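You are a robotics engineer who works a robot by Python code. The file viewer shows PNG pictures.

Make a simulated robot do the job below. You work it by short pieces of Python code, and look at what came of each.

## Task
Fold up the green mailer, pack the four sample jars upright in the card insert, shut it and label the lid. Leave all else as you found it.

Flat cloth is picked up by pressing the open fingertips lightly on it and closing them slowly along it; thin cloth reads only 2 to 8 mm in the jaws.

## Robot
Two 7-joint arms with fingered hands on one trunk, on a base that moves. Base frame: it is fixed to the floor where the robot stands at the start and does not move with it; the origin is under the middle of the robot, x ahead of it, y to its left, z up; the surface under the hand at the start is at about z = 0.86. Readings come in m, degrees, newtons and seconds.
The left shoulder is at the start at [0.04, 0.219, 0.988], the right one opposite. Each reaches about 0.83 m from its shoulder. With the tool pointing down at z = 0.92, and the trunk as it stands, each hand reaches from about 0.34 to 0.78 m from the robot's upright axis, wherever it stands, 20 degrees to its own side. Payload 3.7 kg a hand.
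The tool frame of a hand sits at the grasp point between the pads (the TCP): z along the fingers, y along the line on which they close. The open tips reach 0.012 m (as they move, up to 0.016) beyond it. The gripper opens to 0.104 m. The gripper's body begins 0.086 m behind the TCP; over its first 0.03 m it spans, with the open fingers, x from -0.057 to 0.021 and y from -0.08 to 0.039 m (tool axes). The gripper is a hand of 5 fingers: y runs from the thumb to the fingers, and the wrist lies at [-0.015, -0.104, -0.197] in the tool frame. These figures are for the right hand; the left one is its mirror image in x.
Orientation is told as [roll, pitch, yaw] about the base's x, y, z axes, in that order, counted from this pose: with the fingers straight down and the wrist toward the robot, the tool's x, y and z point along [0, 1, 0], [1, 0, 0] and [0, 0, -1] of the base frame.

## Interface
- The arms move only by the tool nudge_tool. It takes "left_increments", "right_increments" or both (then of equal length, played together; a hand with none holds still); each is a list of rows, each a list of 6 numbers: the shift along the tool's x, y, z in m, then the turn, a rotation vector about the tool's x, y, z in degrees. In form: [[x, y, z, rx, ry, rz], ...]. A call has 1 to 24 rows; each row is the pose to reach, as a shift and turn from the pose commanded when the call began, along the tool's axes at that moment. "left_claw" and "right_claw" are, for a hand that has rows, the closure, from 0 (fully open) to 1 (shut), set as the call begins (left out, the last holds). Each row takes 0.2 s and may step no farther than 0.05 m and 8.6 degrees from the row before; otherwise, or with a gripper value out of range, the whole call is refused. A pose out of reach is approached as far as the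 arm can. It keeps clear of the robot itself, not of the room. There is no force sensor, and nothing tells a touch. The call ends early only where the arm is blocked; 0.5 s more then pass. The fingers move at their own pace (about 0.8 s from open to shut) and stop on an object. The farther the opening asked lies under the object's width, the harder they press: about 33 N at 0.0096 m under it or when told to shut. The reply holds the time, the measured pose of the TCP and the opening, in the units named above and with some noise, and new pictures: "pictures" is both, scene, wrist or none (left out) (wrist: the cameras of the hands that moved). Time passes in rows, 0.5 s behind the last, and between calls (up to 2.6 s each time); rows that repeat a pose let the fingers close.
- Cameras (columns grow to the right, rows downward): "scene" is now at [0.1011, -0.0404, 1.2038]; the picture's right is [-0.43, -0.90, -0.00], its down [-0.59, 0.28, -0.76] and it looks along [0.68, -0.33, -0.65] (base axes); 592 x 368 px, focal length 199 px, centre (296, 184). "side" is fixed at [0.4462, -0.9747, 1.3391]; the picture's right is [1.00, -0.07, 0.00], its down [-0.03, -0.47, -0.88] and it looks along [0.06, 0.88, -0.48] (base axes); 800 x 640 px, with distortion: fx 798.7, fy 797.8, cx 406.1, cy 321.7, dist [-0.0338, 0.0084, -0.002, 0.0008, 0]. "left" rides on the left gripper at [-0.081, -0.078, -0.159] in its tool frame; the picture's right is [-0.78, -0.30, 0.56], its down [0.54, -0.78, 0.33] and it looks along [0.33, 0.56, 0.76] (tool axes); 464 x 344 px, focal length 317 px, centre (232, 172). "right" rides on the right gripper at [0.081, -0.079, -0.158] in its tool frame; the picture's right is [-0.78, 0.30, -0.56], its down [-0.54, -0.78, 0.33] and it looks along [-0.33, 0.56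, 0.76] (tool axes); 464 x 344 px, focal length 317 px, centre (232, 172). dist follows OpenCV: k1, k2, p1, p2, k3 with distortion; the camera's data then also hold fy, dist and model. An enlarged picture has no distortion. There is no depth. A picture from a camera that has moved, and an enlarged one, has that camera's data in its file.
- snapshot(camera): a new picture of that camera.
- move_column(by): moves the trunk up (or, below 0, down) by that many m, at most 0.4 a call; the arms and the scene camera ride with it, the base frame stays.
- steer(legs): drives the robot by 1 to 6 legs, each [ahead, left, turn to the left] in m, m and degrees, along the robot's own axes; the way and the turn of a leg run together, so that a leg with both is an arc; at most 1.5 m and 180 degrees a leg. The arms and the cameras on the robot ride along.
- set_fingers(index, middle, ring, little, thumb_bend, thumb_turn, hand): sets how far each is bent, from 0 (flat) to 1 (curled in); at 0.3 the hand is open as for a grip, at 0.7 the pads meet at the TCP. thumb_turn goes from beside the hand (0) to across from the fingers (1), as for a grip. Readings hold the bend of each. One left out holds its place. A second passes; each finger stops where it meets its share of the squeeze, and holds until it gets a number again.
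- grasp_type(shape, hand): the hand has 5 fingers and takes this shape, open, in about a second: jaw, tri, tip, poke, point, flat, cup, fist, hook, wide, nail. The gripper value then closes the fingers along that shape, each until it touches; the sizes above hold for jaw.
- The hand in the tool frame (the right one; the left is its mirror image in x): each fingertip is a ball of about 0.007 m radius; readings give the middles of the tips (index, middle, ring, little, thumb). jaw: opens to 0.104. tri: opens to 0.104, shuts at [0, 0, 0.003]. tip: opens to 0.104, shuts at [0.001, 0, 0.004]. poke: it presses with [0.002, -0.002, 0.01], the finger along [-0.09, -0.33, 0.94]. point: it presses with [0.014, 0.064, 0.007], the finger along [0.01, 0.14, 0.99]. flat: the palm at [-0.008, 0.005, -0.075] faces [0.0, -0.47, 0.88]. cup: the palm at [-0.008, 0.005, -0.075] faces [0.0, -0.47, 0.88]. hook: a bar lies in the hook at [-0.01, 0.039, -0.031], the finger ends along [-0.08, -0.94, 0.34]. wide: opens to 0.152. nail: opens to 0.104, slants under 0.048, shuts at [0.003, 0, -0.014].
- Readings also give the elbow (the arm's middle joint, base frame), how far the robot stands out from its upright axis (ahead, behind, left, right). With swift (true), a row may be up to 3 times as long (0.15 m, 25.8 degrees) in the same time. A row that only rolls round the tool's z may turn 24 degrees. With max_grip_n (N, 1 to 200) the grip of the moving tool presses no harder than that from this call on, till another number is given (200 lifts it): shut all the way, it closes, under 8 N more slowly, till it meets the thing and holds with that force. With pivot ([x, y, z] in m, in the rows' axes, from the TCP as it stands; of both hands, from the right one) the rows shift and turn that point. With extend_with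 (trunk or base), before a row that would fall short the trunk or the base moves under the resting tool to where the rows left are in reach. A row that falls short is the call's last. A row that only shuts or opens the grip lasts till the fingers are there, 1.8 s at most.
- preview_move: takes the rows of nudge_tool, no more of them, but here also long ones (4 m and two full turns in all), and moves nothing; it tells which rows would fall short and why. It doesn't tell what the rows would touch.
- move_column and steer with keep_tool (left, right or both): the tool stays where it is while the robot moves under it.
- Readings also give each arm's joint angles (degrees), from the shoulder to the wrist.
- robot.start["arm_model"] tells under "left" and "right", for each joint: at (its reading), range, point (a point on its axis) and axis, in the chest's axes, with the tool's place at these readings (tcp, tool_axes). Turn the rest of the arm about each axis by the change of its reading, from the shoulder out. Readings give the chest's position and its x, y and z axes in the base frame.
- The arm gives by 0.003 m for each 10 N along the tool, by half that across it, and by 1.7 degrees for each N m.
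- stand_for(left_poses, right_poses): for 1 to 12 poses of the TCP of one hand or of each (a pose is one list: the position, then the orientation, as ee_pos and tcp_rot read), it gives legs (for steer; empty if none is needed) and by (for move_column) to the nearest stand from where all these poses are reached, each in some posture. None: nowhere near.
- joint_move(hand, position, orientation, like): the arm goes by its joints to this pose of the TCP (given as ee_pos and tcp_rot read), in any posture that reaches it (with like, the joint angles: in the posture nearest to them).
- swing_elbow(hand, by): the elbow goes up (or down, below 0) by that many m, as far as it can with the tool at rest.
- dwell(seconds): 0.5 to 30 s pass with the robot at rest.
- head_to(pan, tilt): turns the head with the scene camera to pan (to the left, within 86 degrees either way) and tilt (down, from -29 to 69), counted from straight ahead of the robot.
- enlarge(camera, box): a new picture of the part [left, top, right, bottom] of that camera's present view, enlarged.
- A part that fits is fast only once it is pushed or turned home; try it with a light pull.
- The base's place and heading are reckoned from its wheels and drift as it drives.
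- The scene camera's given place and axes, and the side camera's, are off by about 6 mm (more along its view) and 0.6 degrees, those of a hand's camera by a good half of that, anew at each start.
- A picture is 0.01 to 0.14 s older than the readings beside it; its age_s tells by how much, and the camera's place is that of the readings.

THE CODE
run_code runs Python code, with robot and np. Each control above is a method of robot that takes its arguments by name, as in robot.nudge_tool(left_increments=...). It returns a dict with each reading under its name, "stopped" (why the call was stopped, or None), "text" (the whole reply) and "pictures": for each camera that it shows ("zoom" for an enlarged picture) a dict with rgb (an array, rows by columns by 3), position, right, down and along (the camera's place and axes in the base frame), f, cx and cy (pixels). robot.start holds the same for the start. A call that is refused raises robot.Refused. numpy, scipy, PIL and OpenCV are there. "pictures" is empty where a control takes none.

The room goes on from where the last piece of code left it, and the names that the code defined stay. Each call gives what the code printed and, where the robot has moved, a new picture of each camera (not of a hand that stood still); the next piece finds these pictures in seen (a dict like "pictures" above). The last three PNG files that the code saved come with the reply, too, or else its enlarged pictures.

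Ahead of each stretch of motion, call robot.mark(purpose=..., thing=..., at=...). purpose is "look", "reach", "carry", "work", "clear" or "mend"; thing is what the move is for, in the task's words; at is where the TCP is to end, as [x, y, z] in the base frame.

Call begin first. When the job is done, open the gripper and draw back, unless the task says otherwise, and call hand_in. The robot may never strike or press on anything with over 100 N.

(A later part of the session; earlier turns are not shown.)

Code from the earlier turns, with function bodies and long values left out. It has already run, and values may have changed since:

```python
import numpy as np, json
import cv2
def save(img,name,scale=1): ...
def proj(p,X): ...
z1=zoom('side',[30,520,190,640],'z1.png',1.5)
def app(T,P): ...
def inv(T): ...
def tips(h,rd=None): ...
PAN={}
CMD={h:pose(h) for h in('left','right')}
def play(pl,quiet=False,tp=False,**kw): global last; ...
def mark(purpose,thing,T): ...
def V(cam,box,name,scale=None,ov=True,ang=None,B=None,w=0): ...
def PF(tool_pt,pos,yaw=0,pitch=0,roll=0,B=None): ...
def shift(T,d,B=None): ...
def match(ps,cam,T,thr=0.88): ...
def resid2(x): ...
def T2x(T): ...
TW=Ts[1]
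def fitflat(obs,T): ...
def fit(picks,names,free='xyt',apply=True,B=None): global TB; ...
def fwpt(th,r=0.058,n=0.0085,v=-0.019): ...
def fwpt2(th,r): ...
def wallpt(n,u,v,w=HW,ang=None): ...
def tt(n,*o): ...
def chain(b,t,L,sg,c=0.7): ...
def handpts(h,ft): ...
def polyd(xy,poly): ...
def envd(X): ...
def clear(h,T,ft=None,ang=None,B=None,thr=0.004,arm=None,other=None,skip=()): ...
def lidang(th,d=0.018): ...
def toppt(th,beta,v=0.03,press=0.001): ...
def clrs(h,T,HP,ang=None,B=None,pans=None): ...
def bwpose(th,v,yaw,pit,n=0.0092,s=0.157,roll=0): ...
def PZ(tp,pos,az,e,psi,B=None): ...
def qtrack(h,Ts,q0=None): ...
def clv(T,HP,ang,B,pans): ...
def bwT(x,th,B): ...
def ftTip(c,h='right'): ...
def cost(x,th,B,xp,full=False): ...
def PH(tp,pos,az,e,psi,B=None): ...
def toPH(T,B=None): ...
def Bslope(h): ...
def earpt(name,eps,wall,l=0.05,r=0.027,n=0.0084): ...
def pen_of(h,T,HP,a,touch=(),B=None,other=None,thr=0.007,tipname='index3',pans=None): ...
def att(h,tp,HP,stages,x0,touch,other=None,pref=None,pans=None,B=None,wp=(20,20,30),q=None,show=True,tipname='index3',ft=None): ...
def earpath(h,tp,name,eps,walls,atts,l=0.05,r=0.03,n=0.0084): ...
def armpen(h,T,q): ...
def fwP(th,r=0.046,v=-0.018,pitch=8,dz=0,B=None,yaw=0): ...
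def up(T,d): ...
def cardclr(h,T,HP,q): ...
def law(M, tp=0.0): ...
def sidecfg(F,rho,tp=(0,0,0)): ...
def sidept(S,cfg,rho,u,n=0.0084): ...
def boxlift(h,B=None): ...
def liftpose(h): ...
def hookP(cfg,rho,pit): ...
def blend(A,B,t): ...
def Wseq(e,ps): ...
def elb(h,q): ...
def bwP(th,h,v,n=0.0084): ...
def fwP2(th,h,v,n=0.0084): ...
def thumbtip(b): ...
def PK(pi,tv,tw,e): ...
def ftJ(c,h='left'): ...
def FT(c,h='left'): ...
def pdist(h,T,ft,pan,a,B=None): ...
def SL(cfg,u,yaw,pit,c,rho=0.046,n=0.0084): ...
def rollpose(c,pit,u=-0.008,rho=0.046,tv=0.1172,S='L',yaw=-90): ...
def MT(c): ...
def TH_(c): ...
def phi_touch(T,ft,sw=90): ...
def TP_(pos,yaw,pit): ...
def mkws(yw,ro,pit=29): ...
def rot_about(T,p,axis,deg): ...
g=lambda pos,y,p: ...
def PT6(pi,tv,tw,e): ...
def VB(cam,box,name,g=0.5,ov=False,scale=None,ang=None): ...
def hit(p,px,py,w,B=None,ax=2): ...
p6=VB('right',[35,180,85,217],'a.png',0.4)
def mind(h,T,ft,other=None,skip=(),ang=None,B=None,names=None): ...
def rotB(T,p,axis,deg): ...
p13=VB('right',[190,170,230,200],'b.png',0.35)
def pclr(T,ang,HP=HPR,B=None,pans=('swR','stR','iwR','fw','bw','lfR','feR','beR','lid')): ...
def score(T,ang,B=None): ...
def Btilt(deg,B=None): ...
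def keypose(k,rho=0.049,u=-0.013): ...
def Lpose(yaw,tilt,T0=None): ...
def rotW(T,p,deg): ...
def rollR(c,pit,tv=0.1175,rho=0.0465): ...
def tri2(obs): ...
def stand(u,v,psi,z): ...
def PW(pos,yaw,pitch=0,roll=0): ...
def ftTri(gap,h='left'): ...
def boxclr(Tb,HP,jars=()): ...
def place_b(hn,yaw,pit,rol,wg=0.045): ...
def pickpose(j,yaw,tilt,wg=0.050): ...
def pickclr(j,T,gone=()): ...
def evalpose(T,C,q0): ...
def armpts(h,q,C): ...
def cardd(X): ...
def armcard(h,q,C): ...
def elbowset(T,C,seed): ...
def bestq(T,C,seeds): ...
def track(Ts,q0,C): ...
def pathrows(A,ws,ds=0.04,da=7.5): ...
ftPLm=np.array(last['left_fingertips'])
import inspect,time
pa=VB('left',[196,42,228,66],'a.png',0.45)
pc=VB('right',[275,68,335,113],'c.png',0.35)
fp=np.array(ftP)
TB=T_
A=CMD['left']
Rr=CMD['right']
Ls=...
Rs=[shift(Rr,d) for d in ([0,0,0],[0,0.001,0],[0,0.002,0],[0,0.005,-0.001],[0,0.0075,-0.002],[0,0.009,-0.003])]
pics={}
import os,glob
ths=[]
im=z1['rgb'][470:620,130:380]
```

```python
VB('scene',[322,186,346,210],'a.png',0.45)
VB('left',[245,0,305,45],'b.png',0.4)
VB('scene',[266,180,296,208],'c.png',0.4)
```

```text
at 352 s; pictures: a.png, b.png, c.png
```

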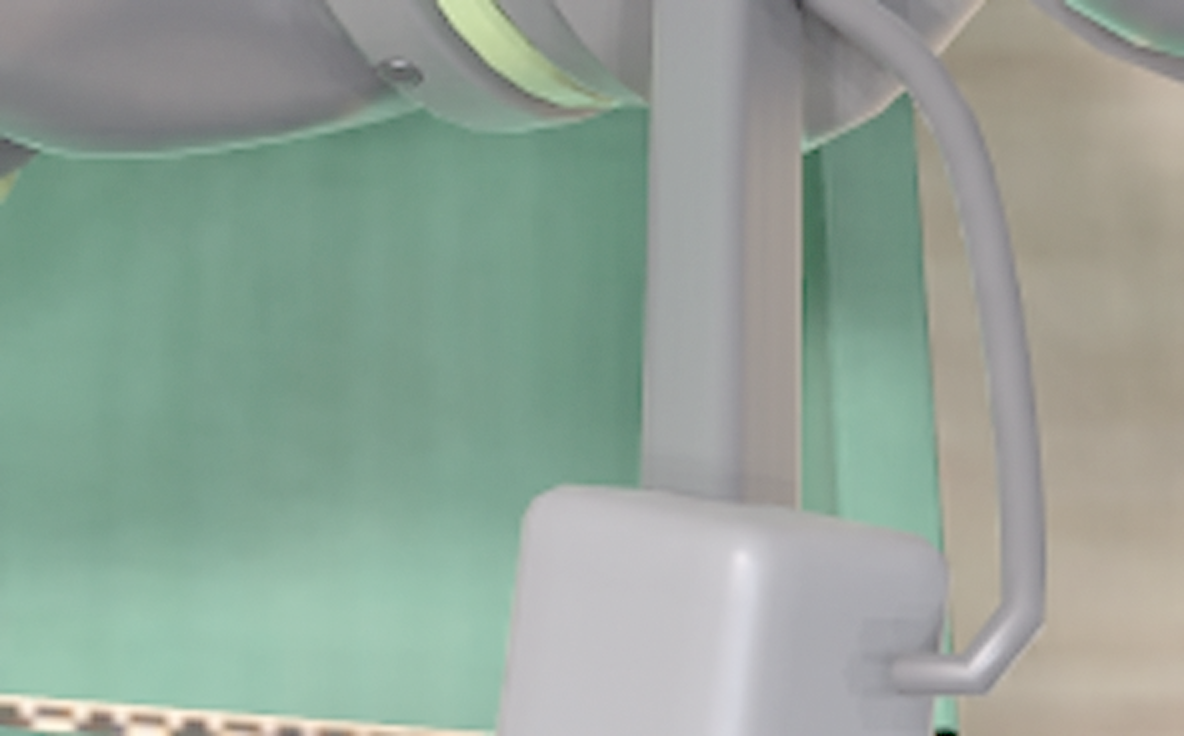

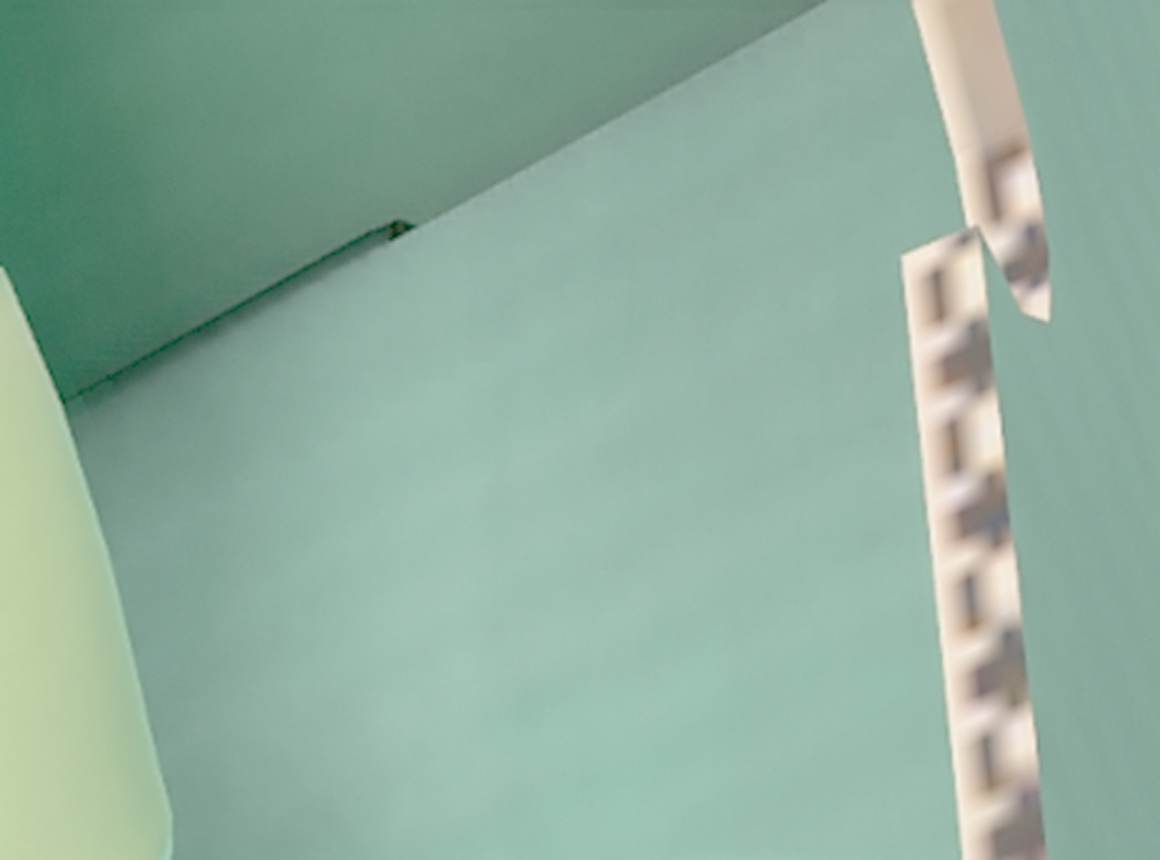

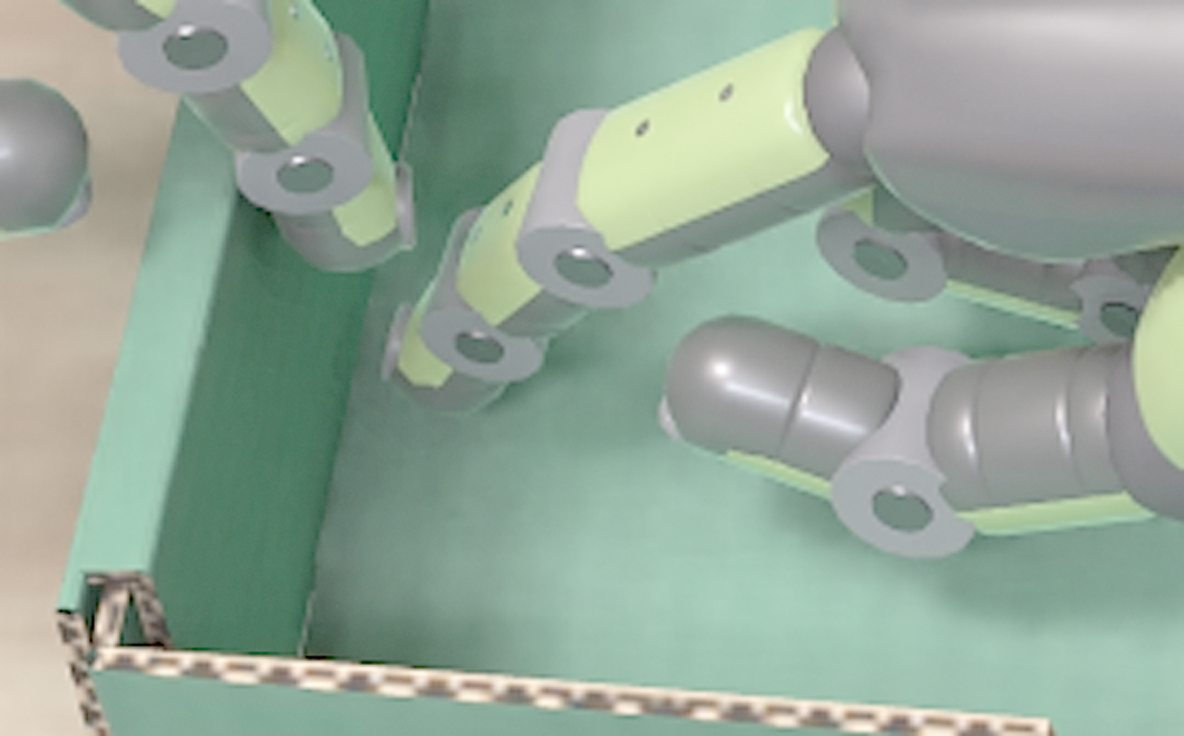

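```python
p1=VB('scene',[255,150,365,225],'a.png',0.6)
p2=V('side',[0,360,340,600],'b.png',ov=False)
TBold=TB.copy()
def rect(p,B,v,u0,u1,w0=-0.006,w1=0.008,s=28000):
    us=np.arange(u0,u1,1/s);ws=np.arange(w1,w0,-1/s);U,W=np.meshgrid(us,ws)
    X=app(B,np.c_[U.ravel(),np.full(U.size,v),W.ravel()]);xy=proj(p,X).reshape(*U.shape,2).astype(np.float32)
    im=cv2.remap(p['rgb'],xy[...,0]-0.5,xy[...,1]-0.5,cv2.INTER_CUBIC)
    for k in range(int(w0*1000),int(w1*1000)+1):
        y=int((w1-k/1000)*s);cv2.line(im,(0,y),(25,y),(255,0,0),1)
    return im
pr=VB('right',[165,110,225,155],'c.png',0.35)
plf=VB('left',[245,0,305,45],'c.png',0.4)
```

```text
at 352 s; pictures: a.png, b.png, c.png
```

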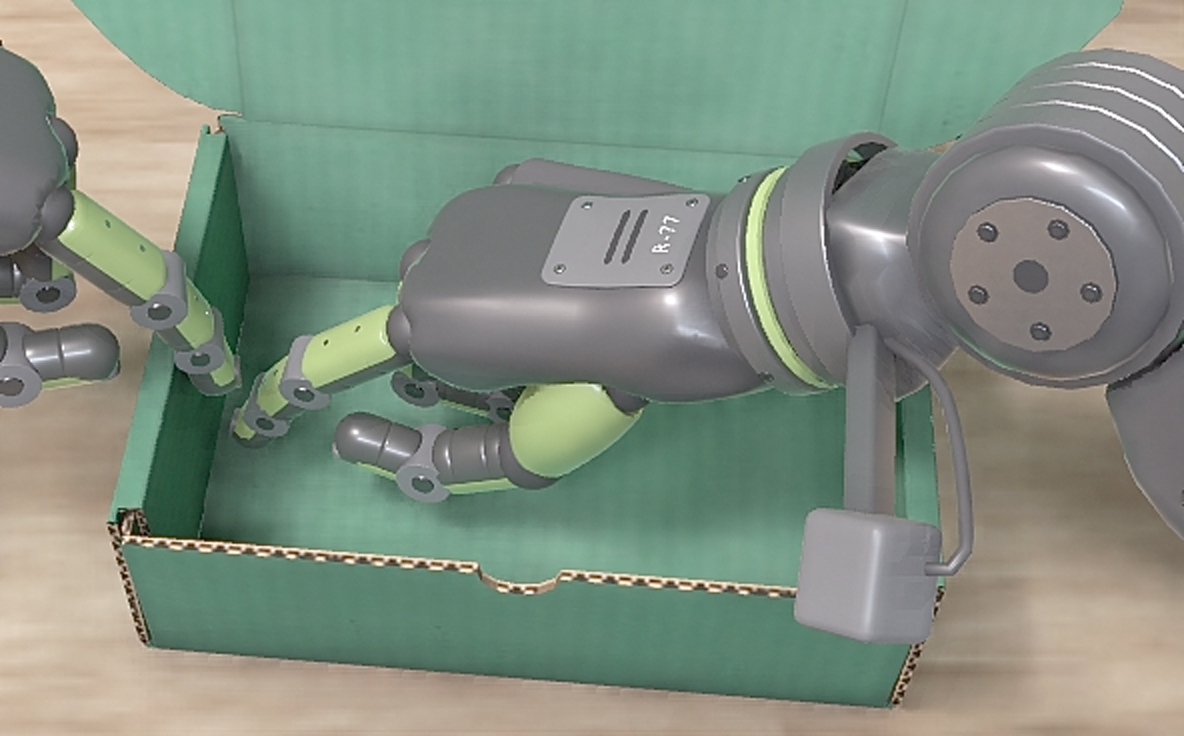

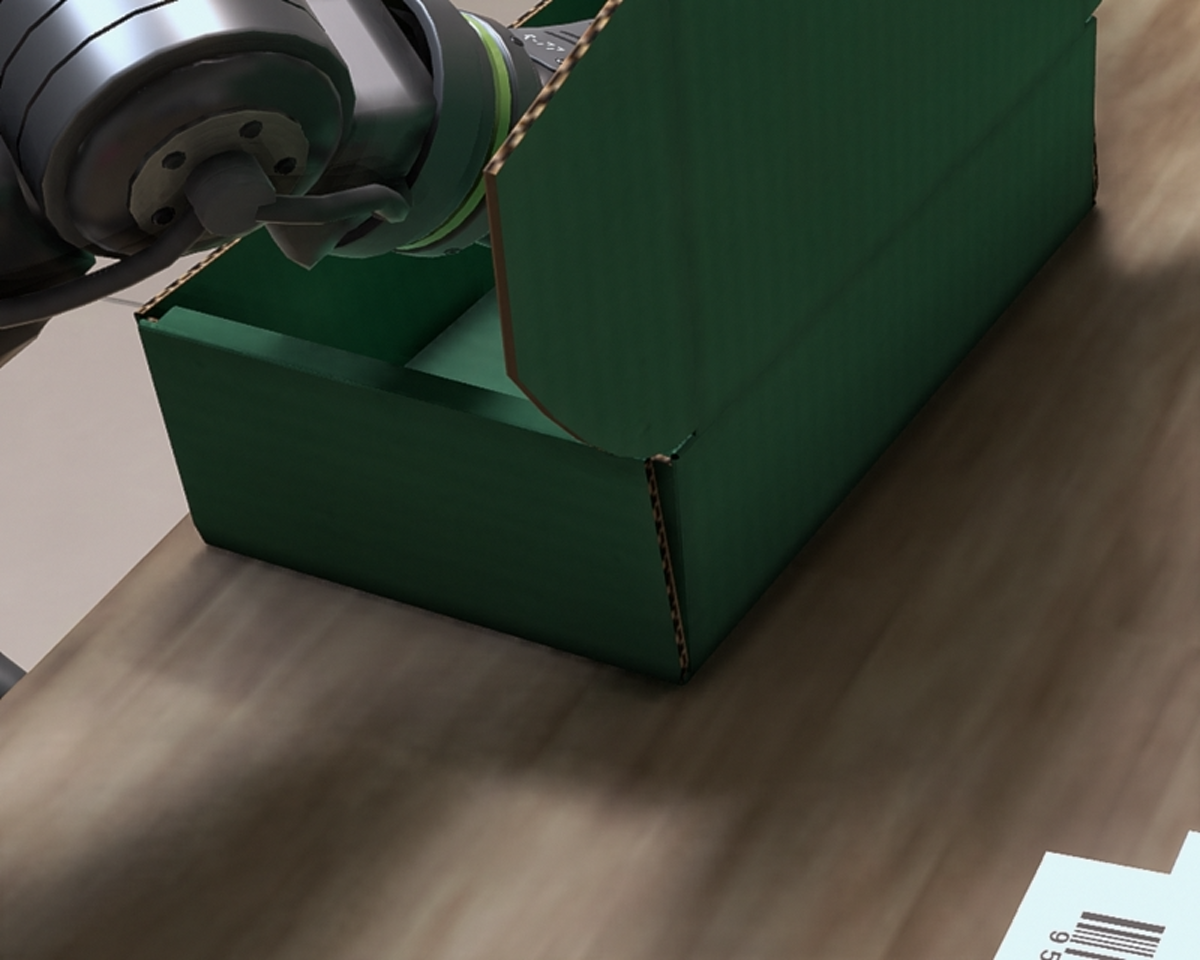

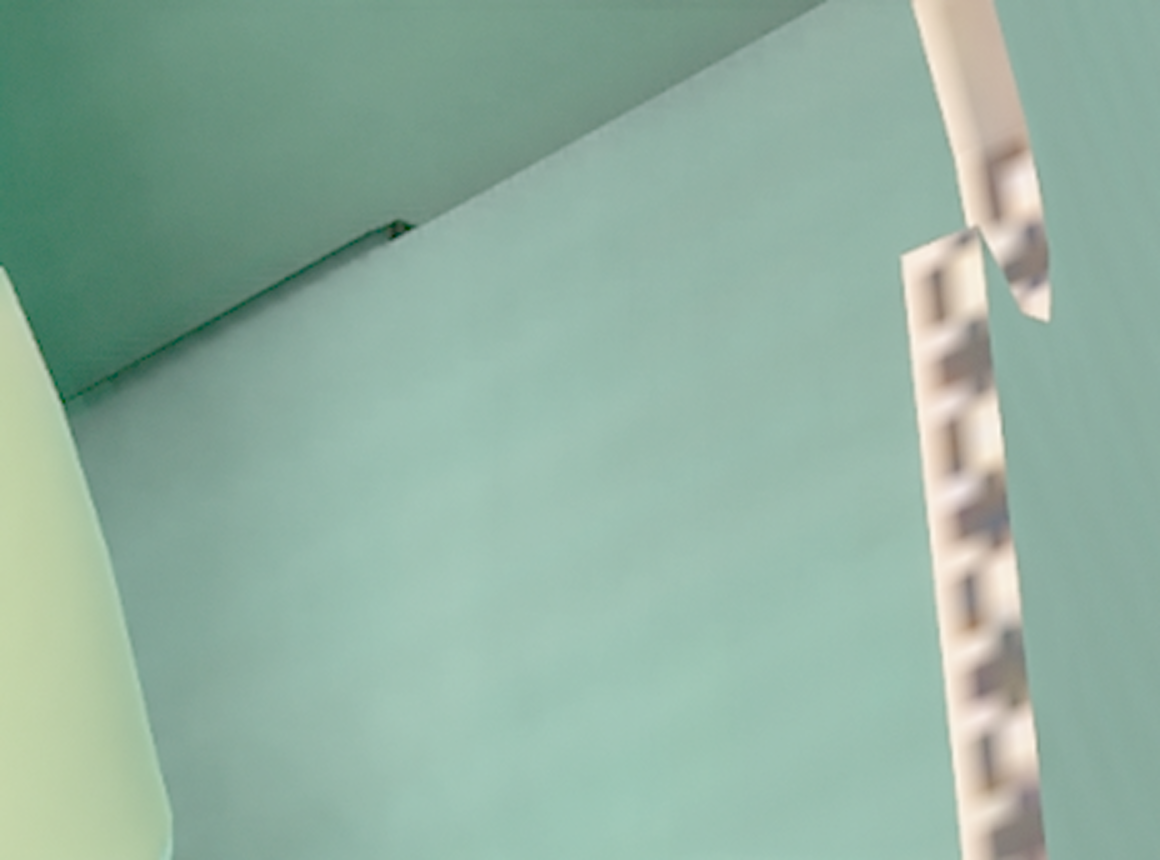

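```python
pk=[(p1,145,645,'base',-0.0725,0.1085,-0.002),(p1,895,707,'base',-0.0725,-0.1085,-0.002),(p2,686,683,'base',0.0717,-0.1088,-0.002),(p2,208,543,'base',-0.0705,-0.1088,-0.002),(p2,1096,204,'base',0.0725,0.108,-0.002)]
T_,_=fit(pk,[],'xyt',apply=True)
TB341=TW@np.array([[np.cos(-0.0192),-np.sin(-0.0192),0,-0.0522],[np.sin(-0.0192),np.cos(-0.0192),0,-0.0622],[0,0,1,0],[0,0,0,1.]])
ims=[rect(pr,TB,0.1007,-0.05,-0.008),rect(plf,TB,-0.1007,-0.05,-0.008),rect(pc,TB341,0.1007,0.016,0.058),rect(pa,TB341,-0.1007,0.016,0.058)]
w=min(i.shape[1] for i in ims)
save(np.vstack([i[:,:w] for i in ims]),'a.png')
for h in('left','right'): print(h,np.round(app(inv(TB),tips(h))[0],4))
```

```text
base {'x': np.float64(-0.0032), 'y': np.float64(0.0131), 't': np.float64(-2.1075)} in TW [-0.0577 -0.0331 -6.1432] {} res mm [ 0.7  0.8 -0.9  0.4 -0.1  0.5  0.9  0.2  0.2  0.2]
left [-0.0133  0.0941  0.0563]
right [-0.0013  0.088   0.011 ]
at 352 s; pictures: a.png
```

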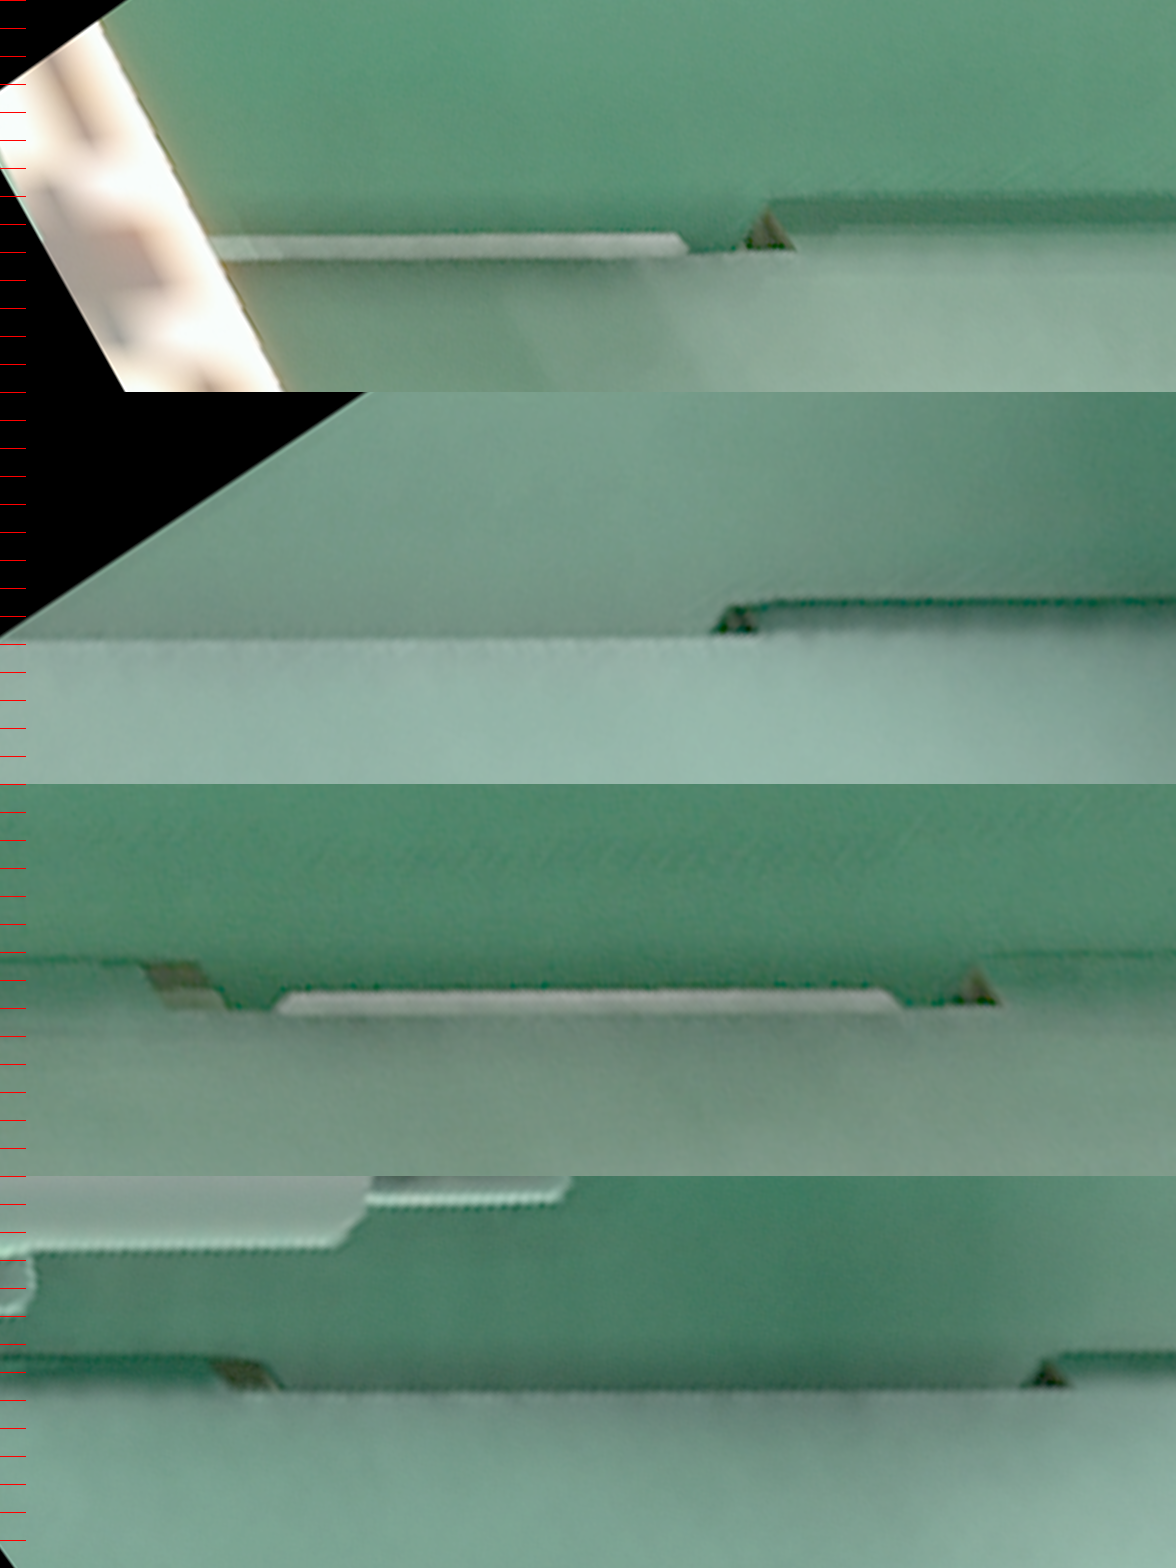

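```python
A=CMD['left']
Lh=PZ(ftPLm[0],[-0.010,0.1038,0.084],-75,88,-5)
L1=shift(A,[0,-0.001,0.018]);L2=shift(A,[0.001,0.003,0.029])
W3=PF(fp[0],[-0.002,0.0915,0.0145],75,15)
mark('mend','left side wall tabs',Lh)
play({'left':[L1,L2,Lh],'right':[blend(CMD['right'],W3,t) for t in (0.4,0.8,1)]},tp=True)
p1=VB('scene',[255,165,305,215],'a.png',0.6)
p3=VB('right',[150,0,350,150],'c.png',0.45)
p4=VB('left',[170,100,350,220],'b.png',0.6)
```

```text
t=353.7 stop=None chest z 1.169
 left [-0.0197  0.1672  0.0833] rpy [ -0.3  -1.8 -69.8] err(mm,deg) [-0.8 -1.1  1.6] [0.1 0.2 0.2] gap 0.0000 point q [ 103.   54. -112.  109.  115.  -42.  -35.] elb [-0.26  0.47  0.34]
    bend [0.28, 1.0, 1.0, 1.0, 0.98, 0.87] tips(tool) [[-0.0138, 0.0636, 0.0001], [0.0107, -0.0072, -0.0571], [0.0248, -0.0102, -0.0624], [0.0369, -0.0104, -0.0668], [-0.0187, 0.0307, -0.0274]]
    tips(box) [[-0.0107, 0.1028, 0.0853], [-0.0125, 0.1794, 0.1401], [-0.0004, 0.1873, 0.1452], [0.0109, 0.1918, 0.1495], [-0.0268, 0.1328, 0.1117]]
 right [-0.0037  0.0302 -0.0019] rpy [ -0.  -14.8  75.3] err(mm,deg) [ 0.1  1.3 -0.4] [-0.2  0.1  0.3] gap 0.0001 point q [ 31.  24. -40. 107.  60. -64. -22.] elb [-0.2  -0.33  0.06]
    bend [0.29, 1.0, 1.0, 1.0, 0.99, 0.87] tips(tool) [[0.0141, 0.0634, 0.0008], [-0.01, -0.0072, -0.0575], [-0.025, -0.0086, -0.0619], [-0.0367, -0.0102, -0.0669], [0.0179, 0.0308, -0.0262]]
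    tips(box) [[-0.0018, 0.0933, 0.0135], [0.0005, 0.0067, 0.0518], [0.0144, 0.0005, 0.0557], [0.025, -0.0051, 0.0602], [-0.0152, 0.0571, 0.0313]]
at 354 s; pictures: scene, right, left, side, a.png, c.png, b.png
```

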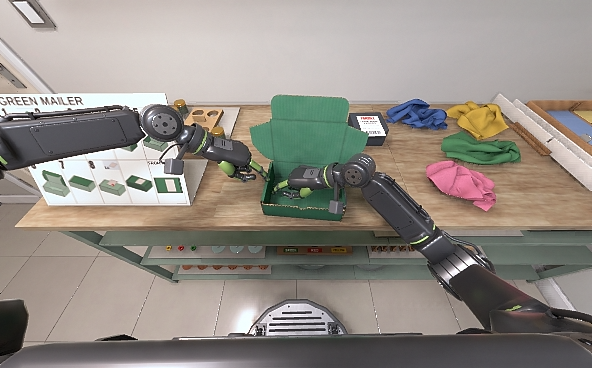

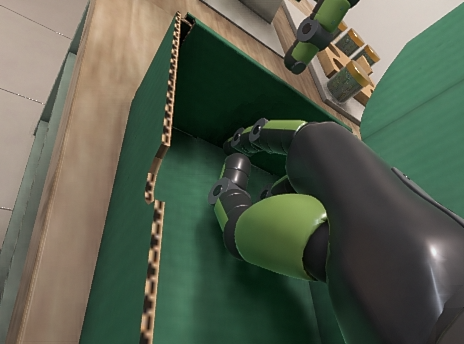

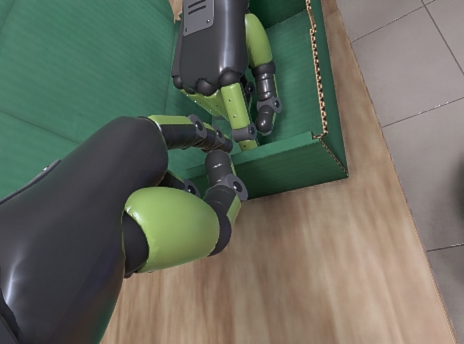

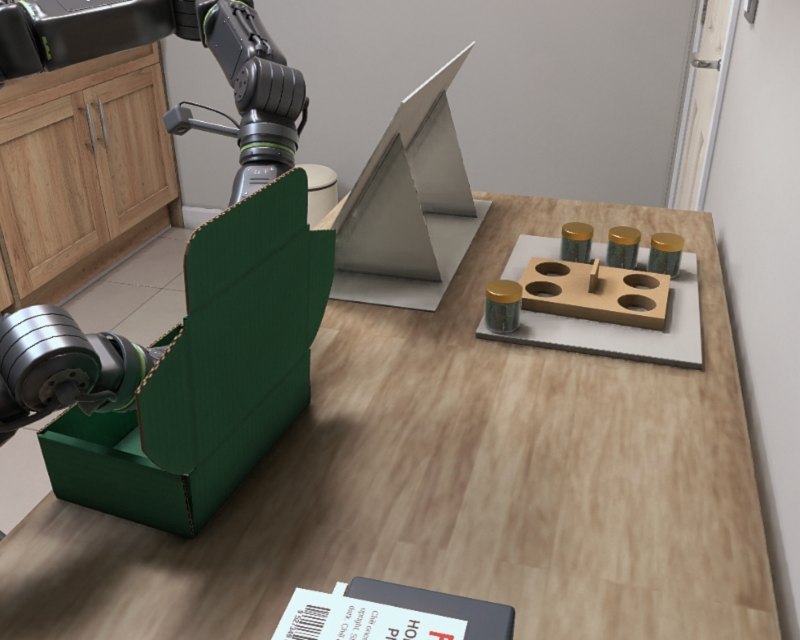

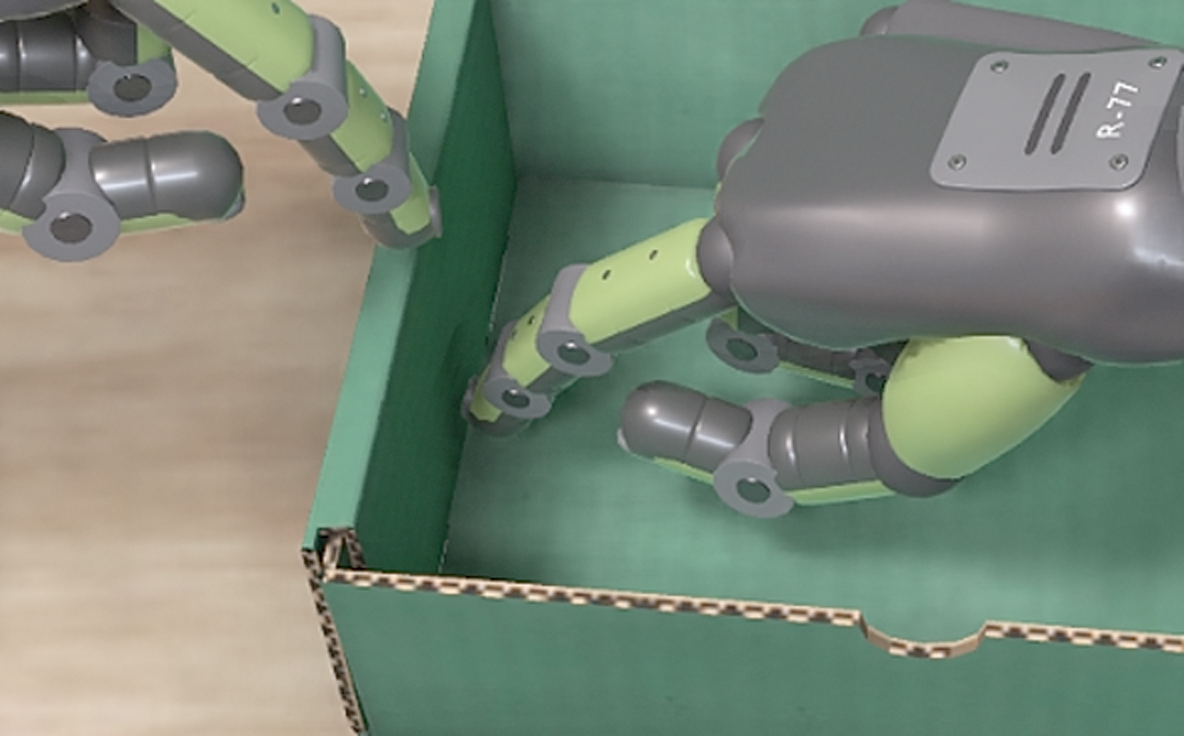

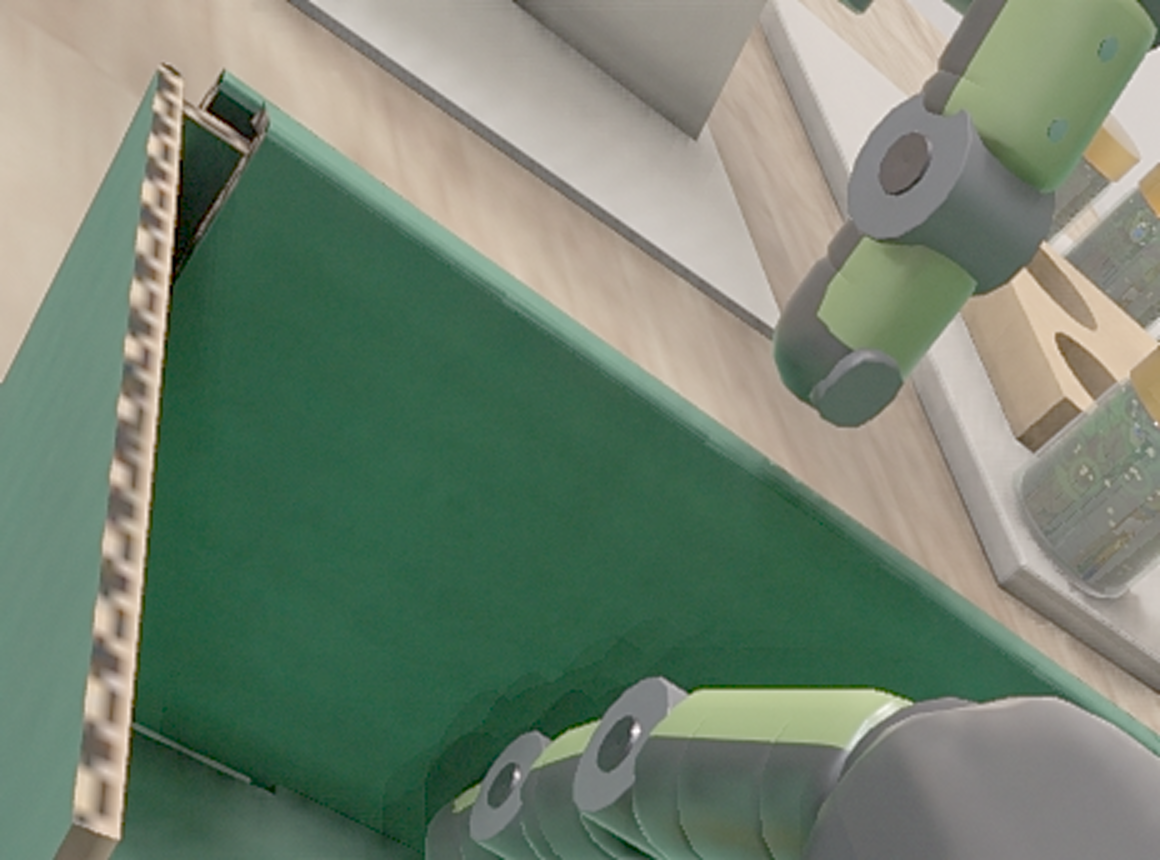

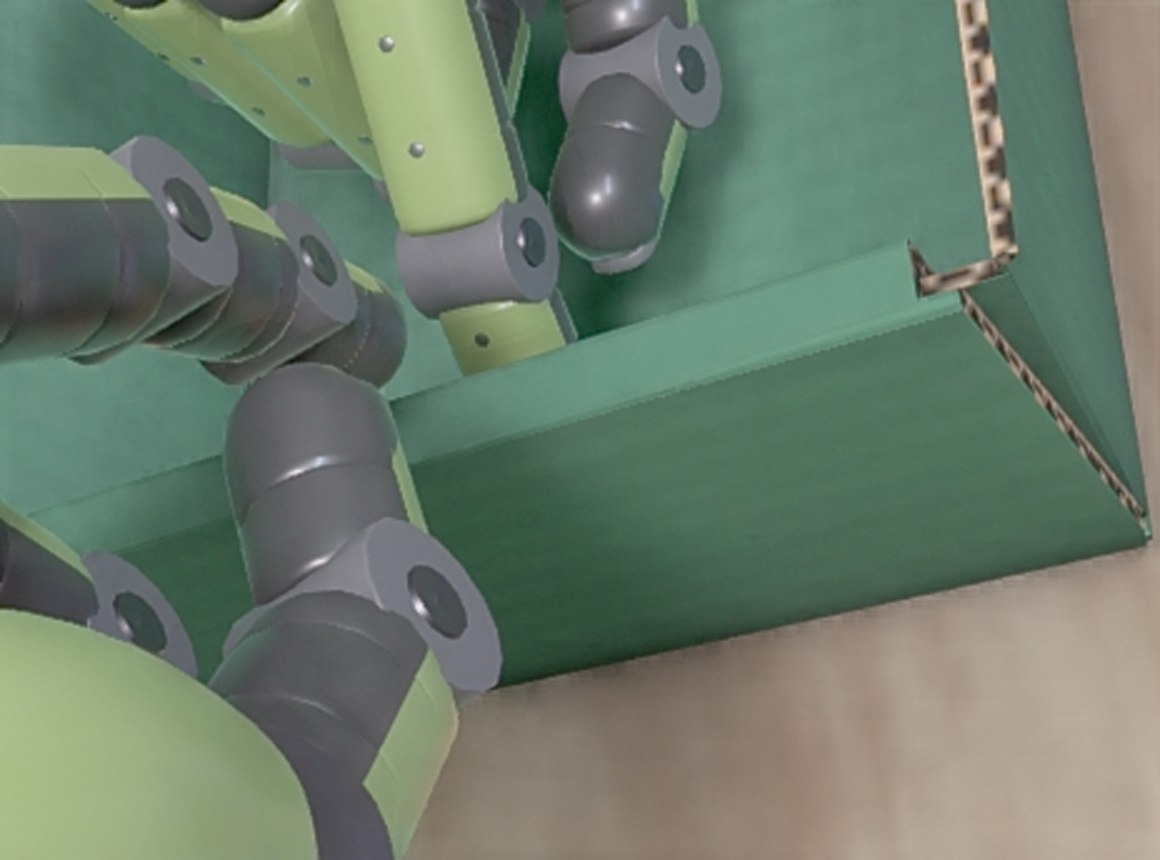

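```python
A=CMD['left'];Rr=CMD['right']
Ls=[shift(A,d) for d in ([0,0.003,-0.003],[0,0.003,-0.008],[0,0.0055,-0.014],[0,0.007,-0.018],[0,0.007,-0.018])]
Rs=[shift(Rr,d) for d in ([0,0,0],[0,0,0],[0,0.0005,0],[0,0.003,0],[0,0.005,-0.0005])]
mark('work','left side wall tabs',Ls[-1])
play({'left':Ls,'right':Rs},tp=True)
p1=VB('scene',[255,165,305,215],'a.png',0.6)
pr=VB('right',[165,115,225,160],'c.png',0.35)
save(rect(pr,TB,0.1007,-0.05,-0.008),'b.png')
```

```text
t=355.2 stop=None chest z 1.169
 left [-0.0187  0.1736  0.0691] rpy [ -0.1  -3.  -69.8] err(mm,deg) [ 0.2 -1.7  5.4] [-0.9 -0.4  0.2] gap 0.0000 point q [ 100.   56. -112.  108.  116.  -41.  -38.] elb [-0.26  0.47  0.33]
    bend [0.27, 1.0, 1.0, 1.0, 0.98, 0.87] tips(tool) [[-0.0144, 0.0649, -0.002], [0.0107, -0.0072, -0.0571], [0.0248, -0.0102, -0.0624], [0.0369, -0.0104, -0.0668], [-0.0187, 0.0307, -0.0274]]
    tips(box) [[-0.0098, 0.1079, 0.0745], [-0.0121, 0.1869, 0.1257], [0.0, 0.1948, 0.1308], [0.0112, 0.1994, 0.1352], [-0.0261, 0.1397, 0.0981]]
 right [-0.0029  0.0323 -0.0024] rpy [  0.  -14.9  75.3] err(mm,deg) [ 0.8 -1.6 -0.4] [-0.1  0.   0.3] gap 0.0958 point q [ 31.  24. -40. 107.  59. -64. -22.] elb [-0.2  -0.33  0.06]
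    bend [0.3, 1.0, 1.0, 1.0, 0.99, 0.87] tips(tool) [[0.0141, 0.0611, 0.0011], [-0.01, -0.0072, -0.0575], [-0.025, -0.0086, -0.0619], [-0.0367, -0.0102, -0.0669], [0.0179, 0.0308, -0.0262]]
    tips(box) [[-0.0016, 0.0933, 0.0122], [0.0013, 0.0088, 0.0513], [0.0151, 0.0026, 0.0552], [0.0257, -0.0031, 0.0596], [-0.0144, 0.0591, 0.0308]]
at 355 s; pictures: scene, right, left, side, a.png, c.png, b.png
```

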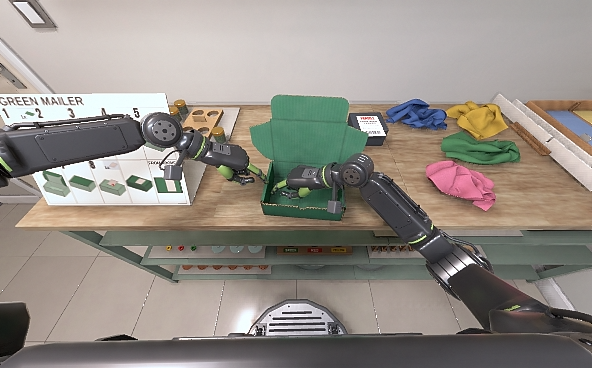

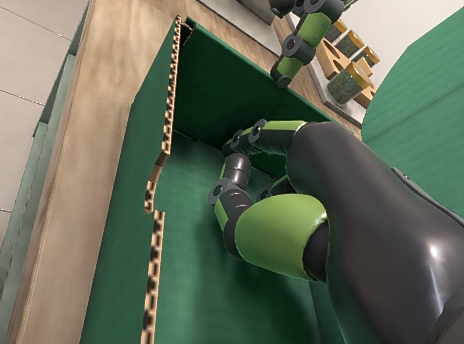

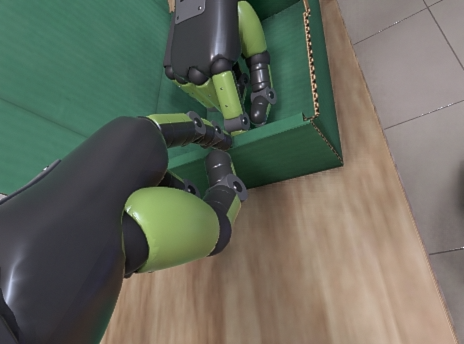

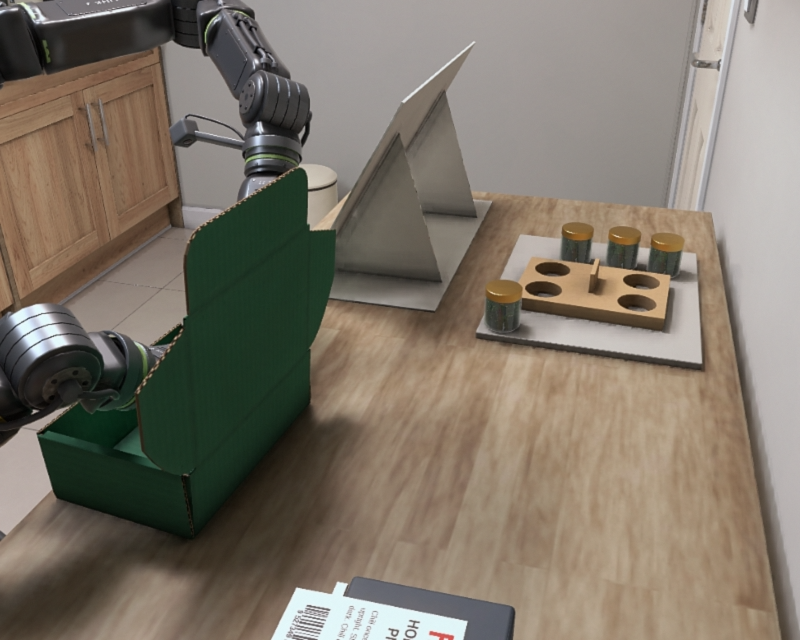

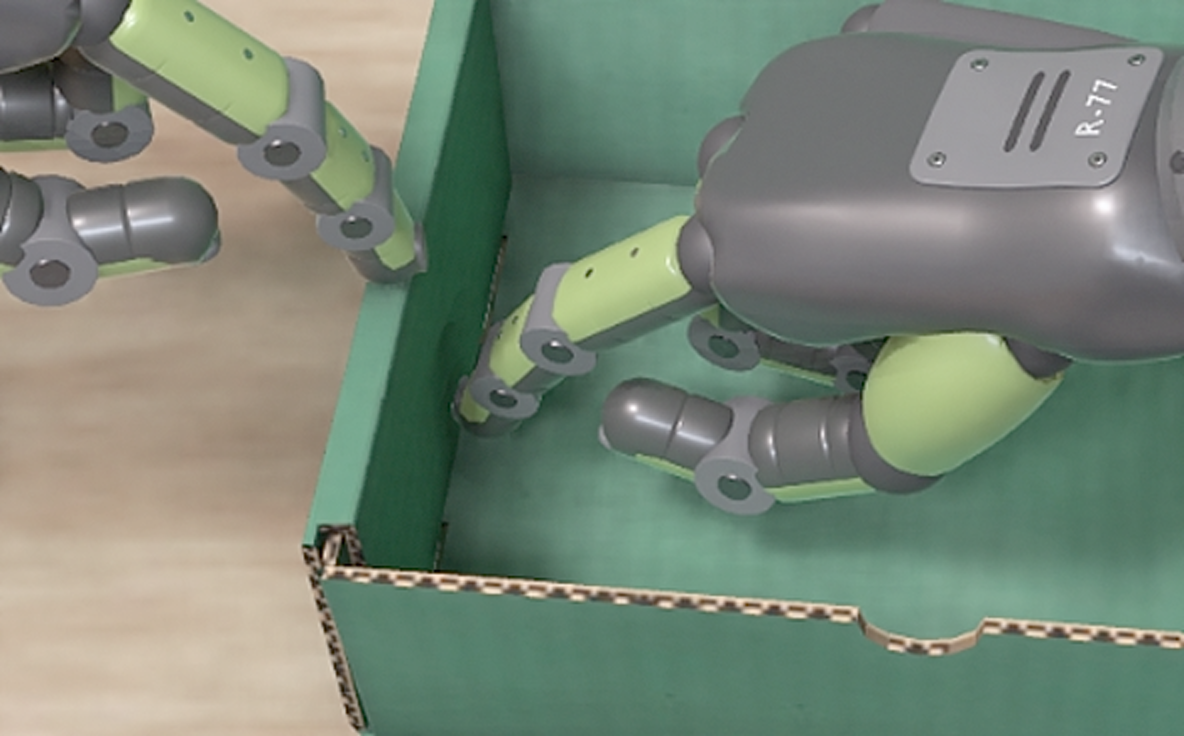

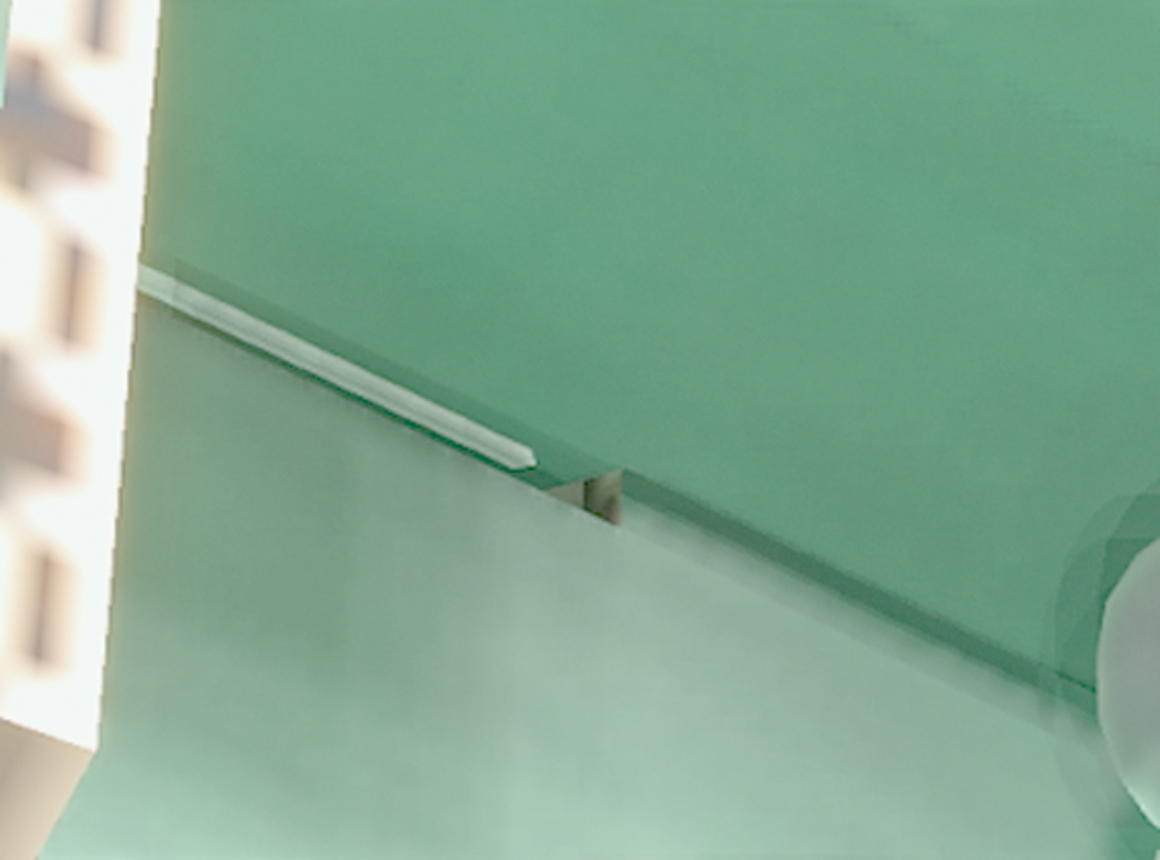

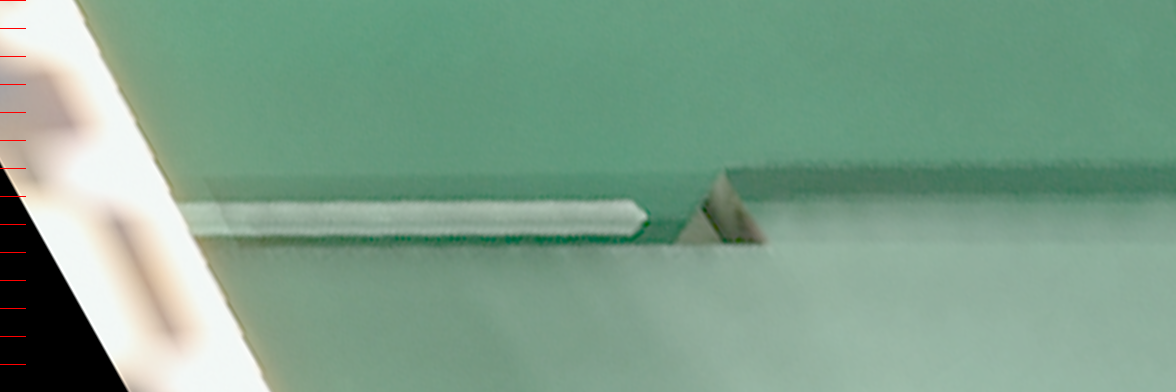

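```python
A=CMD['left'];Rr=CMD['right']
Ls=[shift(A,d) for d in ([0,0.0,-0.006],[0,0.0005,-0.012])]
Rs=[shift(Rr,d) for d in ([0,0,-0.001],[0,-0.0005,-0.002])]
mark('work','left side wall tabs',Ls[-1])
play({'left':Ls,'right':Rs},tp=True)
p1=VB('scene',[255,165,305,215],'a.png',0.6)
pr=VB('right',[165,115,225,160],'c.png',0.35)
save(rect(pr,TB,0.1007,-0.05,-0.008),'b.png')
```

```text
t=356.2 stop=None chest z 1.167
 left [-0.0197  0.1729  0.0653] rpy [  0.1  -5.2 -70.1] err(mm,deg) [-0.8 -2.9 13.6] [-2.9 -1.4 -0. ] gap 0.0000 point q [  98.   56. -110.  107.  118.  -40.  -42.] elb [-0.26  0.47  0.32]
    bend [0.26, 1.0, 1.0, 1.0, 0.98, 0.87] tips(tool) [[-0.0152, 0.066, -0.001], [0.0107, -0.0072, -0.0571], [0.0248, -0.0102, -0.0624], [0.0369, -0.0104, -0.0668], [-0.0187, 0.0307, -0.0274]]
    tips(box) [[-0.0116, 0.106, 0.0722], [-0.014, 0.1881, 0.1215], [-0.0019, 0.1962, 0.1266], [0.0093, 0.2009, 0.1309], [-0.0278, 0.1401, 0.0953]]
 right [-0.0049  0.0335 -0.0042] rpy [  0.1 -15.1  75. ] err(mm,deg) [-1.1  0.1 -0.2] [0.1 0.1 0.1] gap 0.0958 point q [ 31.  24. -40. 107.  59. -64. -22.] elb [-0.2  -0.33  0.06]
    bend [0.3, 1.0, 1.0, 1.0, 0.99, 0.87] tips(tool) [[0.0132, 0.0604, 0.0], [-0.01, -0.0072, -0.0575], [-0.025, -0.0086, -0.0619], [-0.0367, -0.0102, -0.0669], [0.0179, 0.0308, -0.0262]]
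    tips(box) [[-0.0026, 0.0933, 0.0116], [-0.0008, 0.0097, 0.0494], [0.0131, 0.0034, 0.0533], [0.0236, -0.0023, 0.0577], [-0.0162, 0.0602, 0.0291]]
at 356 s; pictures: scene, left, side, a.png, c.png, b.png
```

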